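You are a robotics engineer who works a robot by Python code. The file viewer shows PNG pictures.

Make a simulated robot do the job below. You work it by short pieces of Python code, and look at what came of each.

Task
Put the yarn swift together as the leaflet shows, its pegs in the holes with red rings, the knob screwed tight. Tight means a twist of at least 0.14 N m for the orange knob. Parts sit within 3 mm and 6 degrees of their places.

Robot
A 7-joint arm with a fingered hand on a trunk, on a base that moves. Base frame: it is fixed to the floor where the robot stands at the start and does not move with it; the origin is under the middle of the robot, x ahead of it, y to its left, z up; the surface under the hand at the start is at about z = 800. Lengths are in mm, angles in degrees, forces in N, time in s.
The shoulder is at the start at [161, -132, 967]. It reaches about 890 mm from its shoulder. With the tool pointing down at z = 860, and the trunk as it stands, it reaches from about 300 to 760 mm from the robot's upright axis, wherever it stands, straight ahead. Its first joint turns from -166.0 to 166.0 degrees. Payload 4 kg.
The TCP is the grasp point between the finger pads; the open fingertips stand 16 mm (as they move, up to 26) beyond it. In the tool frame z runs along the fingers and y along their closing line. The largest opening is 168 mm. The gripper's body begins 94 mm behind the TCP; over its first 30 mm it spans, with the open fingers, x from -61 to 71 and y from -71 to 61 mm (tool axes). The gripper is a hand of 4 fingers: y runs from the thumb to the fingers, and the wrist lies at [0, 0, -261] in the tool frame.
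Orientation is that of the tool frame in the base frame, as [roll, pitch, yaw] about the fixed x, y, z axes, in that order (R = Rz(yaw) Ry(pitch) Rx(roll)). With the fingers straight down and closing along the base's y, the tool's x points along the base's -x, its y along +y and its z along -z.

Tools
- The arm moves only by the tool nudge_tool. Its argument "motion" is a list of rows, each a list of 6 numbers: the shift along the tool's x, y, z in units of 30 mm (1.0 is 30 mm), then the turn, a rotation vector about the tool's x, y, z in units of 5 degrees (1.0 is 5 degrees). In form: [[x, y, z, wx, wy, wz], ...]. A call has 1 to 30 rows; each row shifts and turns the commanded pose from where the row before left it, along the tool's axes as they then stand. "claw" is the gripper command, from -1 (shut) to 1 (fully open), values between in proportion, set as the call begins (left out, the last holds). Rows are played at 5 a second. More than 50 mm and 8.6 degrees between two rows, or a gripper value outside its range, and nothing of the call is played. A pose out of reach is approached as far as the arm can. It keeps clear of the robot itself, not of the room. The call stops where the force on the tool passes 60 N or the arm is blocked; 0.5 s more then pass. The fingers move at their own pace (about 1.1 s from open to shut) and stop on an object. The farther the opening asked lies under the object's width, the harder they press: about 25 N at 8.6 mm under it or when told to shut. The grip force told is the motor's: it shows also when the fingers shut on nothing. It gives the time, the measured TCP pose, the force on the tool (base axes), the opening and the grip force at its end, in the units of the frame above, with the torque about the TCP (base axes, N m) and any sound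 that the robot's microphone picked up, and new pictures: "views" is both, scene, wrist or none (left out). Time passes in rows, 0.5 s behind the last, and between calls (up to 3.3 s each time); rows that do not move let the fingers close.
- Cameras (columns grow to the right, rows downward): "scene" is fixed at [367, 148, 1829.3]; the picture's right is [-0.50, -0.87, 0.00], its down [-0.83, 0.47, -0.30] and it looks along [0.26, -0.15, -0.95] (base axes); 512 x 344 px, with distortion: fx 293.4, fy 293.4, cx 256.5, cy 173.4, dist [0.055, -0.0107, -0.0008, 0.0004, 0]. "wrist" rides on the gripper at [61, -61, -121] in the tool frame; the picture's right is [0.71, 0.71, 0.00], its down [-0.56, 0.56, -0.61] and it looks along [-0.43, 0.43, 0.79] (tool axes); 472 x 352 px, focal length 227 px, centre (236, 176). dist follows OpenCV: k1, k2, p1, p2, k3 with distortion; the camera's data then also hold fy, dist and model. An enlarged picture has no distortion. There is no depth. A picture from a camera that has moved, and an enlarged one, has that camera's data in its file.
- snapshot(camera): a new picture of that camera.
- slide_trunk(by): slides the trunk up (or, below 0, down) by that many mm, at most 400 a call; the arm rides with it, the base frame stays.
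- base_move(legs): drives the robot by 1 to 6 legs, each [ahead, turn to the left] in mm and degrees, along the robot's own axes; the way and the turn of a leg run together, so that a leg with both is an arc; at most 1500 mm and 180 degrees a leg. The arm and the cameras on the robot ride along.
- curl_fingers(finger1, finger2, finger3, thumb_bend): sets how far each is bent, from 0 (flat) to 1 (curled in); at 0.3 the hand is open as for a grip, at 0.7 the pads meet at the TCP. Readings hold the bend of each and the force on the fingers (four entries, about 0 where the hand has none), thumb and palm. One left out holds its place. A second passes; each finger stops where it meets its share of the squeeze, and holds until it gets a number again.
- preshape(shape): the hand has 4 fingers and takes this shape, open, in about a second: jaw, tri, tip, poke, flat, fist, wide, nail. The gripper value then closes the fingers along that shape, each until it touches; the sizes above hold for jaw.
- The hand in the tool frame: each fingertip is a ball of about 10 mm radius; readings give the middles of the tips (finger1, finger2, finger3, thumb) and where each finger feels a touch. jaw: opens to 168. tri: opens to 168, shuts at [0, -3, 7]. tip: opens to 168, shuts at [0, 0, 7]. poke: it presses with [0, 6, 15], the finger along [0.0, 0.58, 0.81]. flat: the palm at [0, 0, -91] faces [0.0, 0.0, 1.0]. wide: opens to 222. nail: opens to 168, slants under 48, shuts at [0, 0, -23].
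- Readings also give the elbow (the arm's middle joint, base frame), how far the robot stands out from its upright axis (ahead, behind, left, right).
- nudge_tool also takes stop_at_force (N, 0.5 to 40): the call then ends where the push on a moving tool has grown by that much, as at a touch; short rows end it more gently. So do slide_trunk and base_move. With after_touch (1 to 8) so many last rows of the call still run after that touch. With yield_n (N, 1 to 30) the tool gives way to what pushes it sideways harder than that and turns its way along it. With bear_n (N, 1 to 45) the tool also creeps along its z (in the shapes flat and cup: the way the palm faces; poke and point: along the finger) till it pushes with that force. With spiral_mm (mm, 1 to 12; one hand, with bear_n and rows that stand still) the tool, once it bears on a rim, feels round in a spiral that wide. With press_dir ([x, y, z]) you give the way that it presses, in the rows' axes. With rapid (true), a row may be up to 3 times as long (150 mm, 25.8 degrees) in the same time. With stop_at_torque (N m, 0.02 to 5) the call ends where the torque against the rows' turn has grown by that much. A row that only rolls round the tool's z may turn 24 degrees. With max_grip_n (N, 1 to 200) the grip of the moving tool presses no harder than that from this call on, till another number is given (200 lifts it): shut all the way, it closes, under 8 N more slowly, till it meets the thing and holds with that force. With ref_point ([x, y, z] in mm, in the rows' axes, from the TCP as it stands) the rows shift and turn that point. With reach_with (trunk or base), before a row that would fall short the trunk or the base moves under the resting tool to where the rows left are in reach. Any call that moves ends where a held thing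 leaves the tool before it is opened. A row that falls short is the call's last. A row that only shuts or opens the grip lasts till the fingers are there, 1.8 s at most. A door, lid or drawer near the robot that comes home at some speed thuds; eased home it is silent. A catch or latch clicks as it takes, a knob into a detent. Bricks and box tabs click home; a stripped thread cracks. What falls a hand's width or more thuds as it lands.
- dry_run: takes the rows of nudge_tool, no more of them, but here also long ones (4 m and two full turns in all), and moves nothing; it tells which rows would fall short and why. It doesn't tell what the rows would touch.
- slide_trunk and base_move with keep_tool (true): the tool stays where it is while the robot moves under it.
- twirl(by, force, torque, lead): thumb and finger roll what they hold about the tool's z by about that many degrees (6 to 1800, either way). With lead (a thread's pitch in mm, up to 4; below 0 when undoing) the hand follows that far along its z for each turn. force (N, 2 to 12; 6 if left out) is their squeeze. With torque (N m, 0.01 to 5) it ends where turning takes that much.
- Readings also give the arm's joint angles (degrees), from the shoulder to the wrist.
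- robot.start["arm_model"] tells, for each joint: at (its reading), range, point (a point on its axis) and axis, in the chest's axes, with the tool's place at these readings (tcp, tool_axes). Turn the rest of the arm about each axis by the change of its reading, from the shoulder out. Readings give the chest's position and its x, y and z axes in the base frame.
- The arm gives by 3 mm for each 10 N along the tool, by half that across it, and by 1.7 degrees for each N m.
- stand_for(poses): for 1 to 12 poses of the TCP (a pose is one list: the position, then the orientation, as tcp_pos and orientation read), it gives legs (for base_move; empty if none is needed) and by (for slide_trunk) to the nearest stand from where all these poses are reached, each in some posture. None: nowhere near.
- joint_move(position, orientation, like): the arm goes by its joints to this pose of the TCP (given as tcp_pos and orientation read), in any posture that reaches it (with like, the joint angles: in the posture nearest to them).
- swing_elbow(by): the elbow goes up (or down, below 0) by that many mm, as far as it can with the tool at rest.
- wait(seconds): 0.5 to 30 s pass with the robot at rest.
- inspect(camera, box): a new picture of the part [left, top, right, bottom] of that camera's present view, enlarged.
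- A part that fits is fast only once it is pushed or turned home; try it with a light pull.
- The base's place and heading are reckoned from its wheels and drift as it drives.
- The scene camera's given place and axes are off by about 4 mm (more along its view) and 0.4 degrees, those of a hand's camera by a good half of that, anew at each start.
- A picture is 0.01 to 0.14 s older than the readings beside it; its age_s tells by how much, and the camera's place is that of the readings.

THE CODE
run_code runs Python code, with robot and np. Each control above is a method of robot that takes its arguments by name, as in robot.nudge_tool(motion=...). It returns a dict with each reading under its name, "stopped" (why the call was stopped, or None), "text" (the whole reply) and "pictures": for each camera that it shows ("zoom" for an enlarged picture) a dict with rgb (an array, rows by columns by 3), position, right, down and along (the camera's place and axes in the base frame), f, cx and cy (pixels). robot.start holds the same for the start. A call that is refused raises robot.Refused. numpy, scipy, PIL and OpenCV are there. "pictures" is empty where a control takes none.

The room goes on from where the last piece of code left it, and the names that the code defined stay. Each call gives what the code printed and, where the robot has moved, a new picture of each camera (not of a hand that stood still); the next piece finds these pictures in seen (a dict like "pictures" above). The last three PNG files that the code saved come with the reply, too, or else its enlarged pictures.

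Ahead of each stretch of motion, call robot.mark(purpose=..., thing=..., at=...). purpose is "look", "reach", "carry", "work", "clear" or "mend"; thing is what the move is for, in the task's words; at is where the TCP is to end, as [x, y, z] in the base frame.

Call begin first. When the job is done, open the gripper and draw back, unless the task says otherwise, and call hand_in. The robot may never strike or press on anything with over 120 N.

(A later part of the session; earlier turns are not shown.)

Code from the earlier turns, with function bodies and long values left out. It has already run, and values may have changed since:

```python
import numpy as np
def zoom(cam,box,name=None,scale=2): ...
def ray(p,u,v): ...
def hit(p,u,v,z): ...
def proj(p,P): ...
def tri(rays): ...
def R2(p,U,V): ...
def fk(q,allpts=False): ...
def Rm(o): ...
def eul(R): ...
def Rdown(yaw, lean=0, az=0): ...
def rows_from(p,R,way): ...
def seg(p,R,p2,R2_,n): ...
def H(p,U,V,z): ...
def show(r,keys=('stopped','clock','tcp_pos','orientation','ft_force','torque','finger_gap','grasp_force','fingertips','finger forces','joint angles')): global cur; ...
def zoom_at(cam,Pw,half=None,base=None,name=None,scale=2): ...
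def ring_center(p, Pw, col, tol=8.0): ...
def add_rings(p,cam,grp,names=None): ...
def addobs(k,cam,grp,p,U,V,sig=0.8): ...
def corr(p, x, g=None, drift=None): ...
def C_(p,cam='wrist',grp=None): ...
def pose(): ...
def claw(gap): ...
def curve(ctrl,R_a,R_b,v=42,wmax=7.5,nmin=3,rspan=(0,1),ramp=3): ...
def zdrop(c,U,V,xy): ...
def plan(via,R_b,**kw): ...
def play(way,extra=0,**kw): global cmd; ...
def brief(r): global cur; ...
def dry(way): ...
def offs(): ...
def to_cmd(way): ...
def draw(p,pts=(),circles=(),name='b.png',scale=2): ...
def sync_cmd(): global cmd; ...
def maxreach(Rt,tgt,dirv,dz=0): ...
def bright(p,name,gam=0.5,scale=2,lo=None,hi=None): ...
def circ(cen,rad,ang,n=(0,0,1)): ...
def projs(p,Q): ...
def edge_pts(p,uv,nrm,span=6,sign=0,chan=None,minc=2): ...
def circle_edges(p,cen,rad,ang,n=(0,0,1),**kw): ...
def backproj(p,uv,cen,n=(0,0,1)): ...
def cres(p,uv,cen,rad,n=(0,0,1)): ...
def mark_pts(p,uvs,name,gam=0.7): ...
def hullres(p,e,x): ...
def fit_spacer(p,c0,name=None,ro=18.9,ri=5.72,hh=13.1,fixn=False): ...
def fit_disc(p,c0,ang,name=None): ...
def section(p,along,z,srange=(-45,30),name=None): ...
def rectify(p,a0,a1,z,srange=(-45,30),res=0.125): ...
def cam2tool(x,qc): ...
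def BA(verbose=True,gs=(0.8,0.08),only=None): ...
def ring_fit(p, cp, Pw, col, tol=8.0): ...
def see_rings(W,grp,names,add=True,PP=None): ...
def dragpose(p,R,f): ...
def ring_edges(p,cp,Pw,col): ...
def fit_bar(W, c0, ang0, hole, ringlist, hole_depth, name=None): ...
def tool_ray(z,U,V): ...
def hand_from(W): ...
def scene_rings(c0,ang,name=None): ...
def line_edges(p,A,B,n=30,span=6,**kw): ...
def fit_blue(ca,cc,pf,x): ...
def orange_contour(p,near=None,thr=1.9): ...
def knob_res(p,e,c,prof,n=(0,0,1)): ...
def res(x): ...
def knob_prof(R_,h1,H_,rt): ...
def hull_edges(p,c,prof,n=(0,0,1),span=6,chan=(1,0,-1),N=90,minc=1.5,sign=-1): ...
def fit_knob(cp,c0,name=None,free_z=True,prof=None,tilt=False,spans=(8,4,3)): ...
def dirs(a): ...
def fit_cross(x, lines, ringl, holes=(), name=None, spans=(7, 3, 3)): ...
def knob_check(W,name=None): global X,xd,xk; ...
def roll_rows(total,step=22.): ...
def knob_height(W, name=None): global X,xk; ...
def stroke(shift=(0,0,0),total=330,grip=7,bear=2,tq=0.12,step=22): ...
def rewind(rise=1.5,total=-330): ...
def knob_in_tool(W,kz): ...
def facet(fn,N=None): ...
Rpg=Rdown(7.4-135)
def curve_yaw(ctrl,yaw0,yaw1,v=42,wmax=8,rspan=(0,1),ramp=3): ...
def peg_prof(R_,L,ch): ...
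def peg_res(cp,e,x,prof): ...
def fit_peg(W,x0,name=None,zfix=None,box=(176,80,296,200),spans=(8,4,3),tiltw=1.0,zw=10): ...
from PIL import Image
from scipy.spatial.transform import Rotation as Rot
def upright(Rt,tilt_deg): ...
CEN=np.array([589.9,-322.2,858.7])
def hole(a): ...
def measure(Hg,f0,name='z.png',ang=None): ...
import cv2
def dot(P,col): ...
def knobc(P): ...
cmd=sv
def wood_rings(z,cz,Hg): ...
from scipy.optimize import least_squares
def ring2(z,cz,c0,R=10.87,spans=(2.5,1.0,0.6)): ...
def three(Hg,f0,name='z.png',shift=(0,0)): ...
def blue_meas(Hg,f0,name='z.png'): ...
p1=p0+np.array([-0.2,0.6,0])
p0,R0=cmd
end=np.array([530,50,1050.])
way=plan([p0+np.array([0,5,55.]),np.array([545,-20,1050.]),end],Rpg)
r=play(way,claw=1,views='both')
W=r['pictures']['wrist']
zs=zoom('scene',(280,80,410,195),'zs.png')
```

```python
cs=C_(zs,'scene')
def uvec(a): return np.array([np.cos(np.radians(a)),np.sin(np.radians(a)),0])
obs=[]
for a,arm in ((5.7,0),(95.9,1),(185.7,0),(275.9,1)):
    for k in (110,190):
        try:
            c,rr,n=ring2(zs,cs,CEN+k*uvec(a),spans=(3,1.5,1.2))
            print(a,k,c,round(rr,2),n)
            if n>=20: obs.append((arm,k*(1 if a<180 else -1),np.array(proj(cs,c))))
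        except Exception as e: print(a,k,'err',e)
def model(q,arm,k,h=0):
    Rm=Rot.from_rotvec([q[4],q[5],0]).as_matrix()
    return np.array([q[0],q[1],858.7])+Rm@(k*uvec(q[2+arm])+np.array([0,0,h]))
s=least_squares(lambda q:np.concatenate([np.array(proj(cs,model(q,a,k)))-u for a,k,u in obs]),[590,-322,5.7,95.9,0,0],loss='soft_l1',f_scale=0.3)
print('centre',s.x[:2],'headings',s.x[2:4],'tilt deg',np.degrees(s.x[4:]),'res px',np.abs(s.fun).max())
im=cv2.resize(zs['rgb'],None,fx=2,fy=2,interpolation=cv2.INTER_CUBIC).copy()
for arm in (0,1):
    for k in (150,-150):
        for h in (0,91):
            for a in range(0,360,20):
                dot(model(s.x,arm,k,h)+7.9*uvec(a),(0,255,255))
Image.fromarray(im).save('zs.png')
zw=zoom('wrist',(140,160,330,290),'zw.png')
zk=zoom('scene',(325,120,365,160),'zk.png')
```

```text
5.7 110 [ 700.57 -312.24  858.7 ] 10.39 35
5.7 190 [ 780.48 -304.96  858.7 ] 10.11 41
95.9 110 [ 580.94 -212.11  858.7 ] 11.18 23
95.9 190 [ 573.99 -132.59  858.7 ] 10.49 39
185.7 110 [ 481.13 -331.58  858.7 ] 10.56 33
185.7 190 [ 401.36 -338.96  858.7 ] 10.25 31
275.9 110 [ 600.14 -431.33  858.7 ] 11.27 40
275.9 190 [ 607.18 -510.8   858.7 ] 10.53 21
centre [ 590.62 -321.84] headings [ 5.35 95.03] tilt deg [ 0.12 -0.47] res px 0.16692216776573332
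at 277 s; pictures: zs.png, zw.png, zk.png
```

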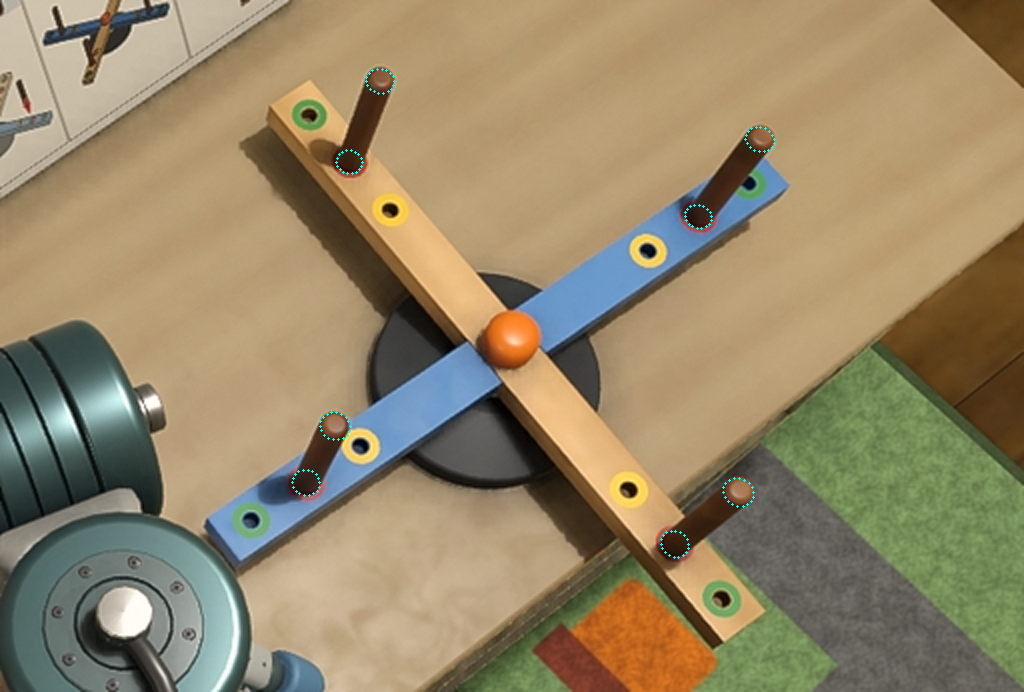

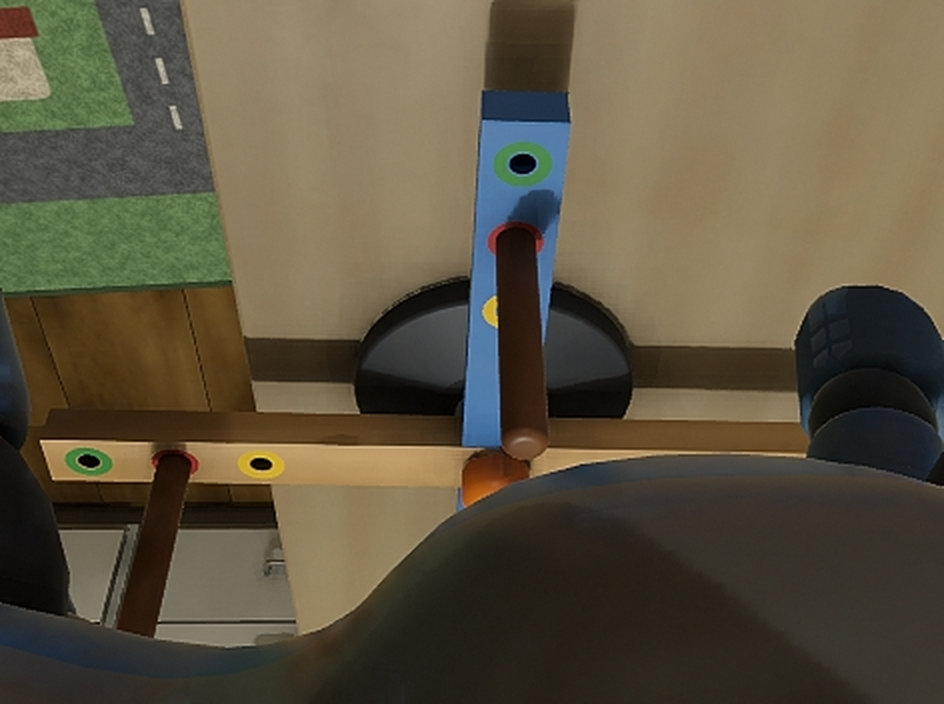

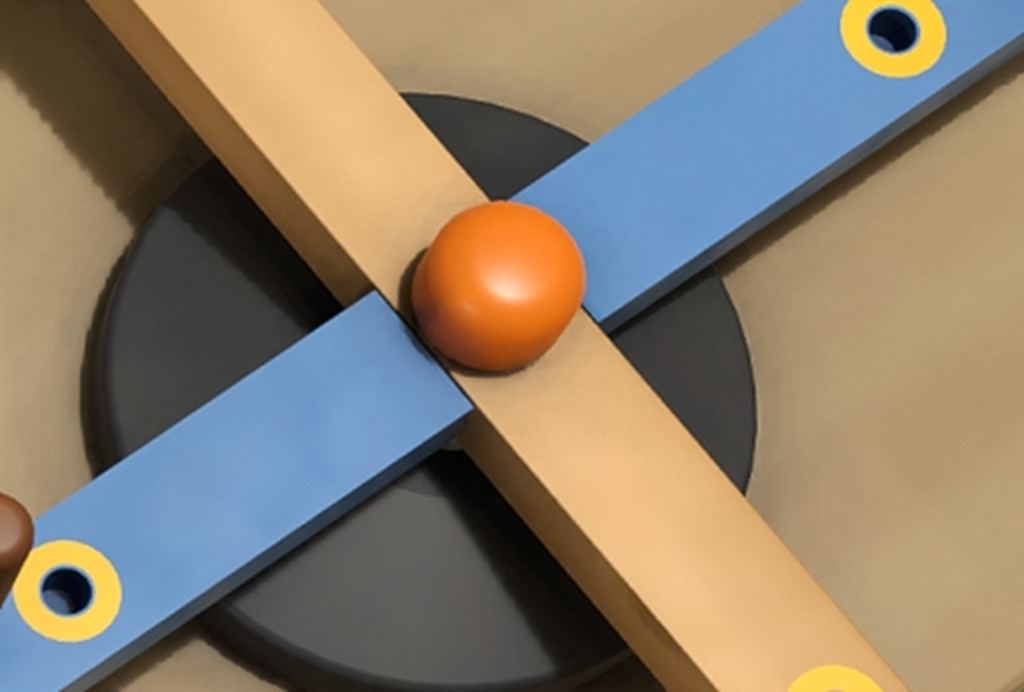

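Request:
hand_in()

```text
Handed in.
```

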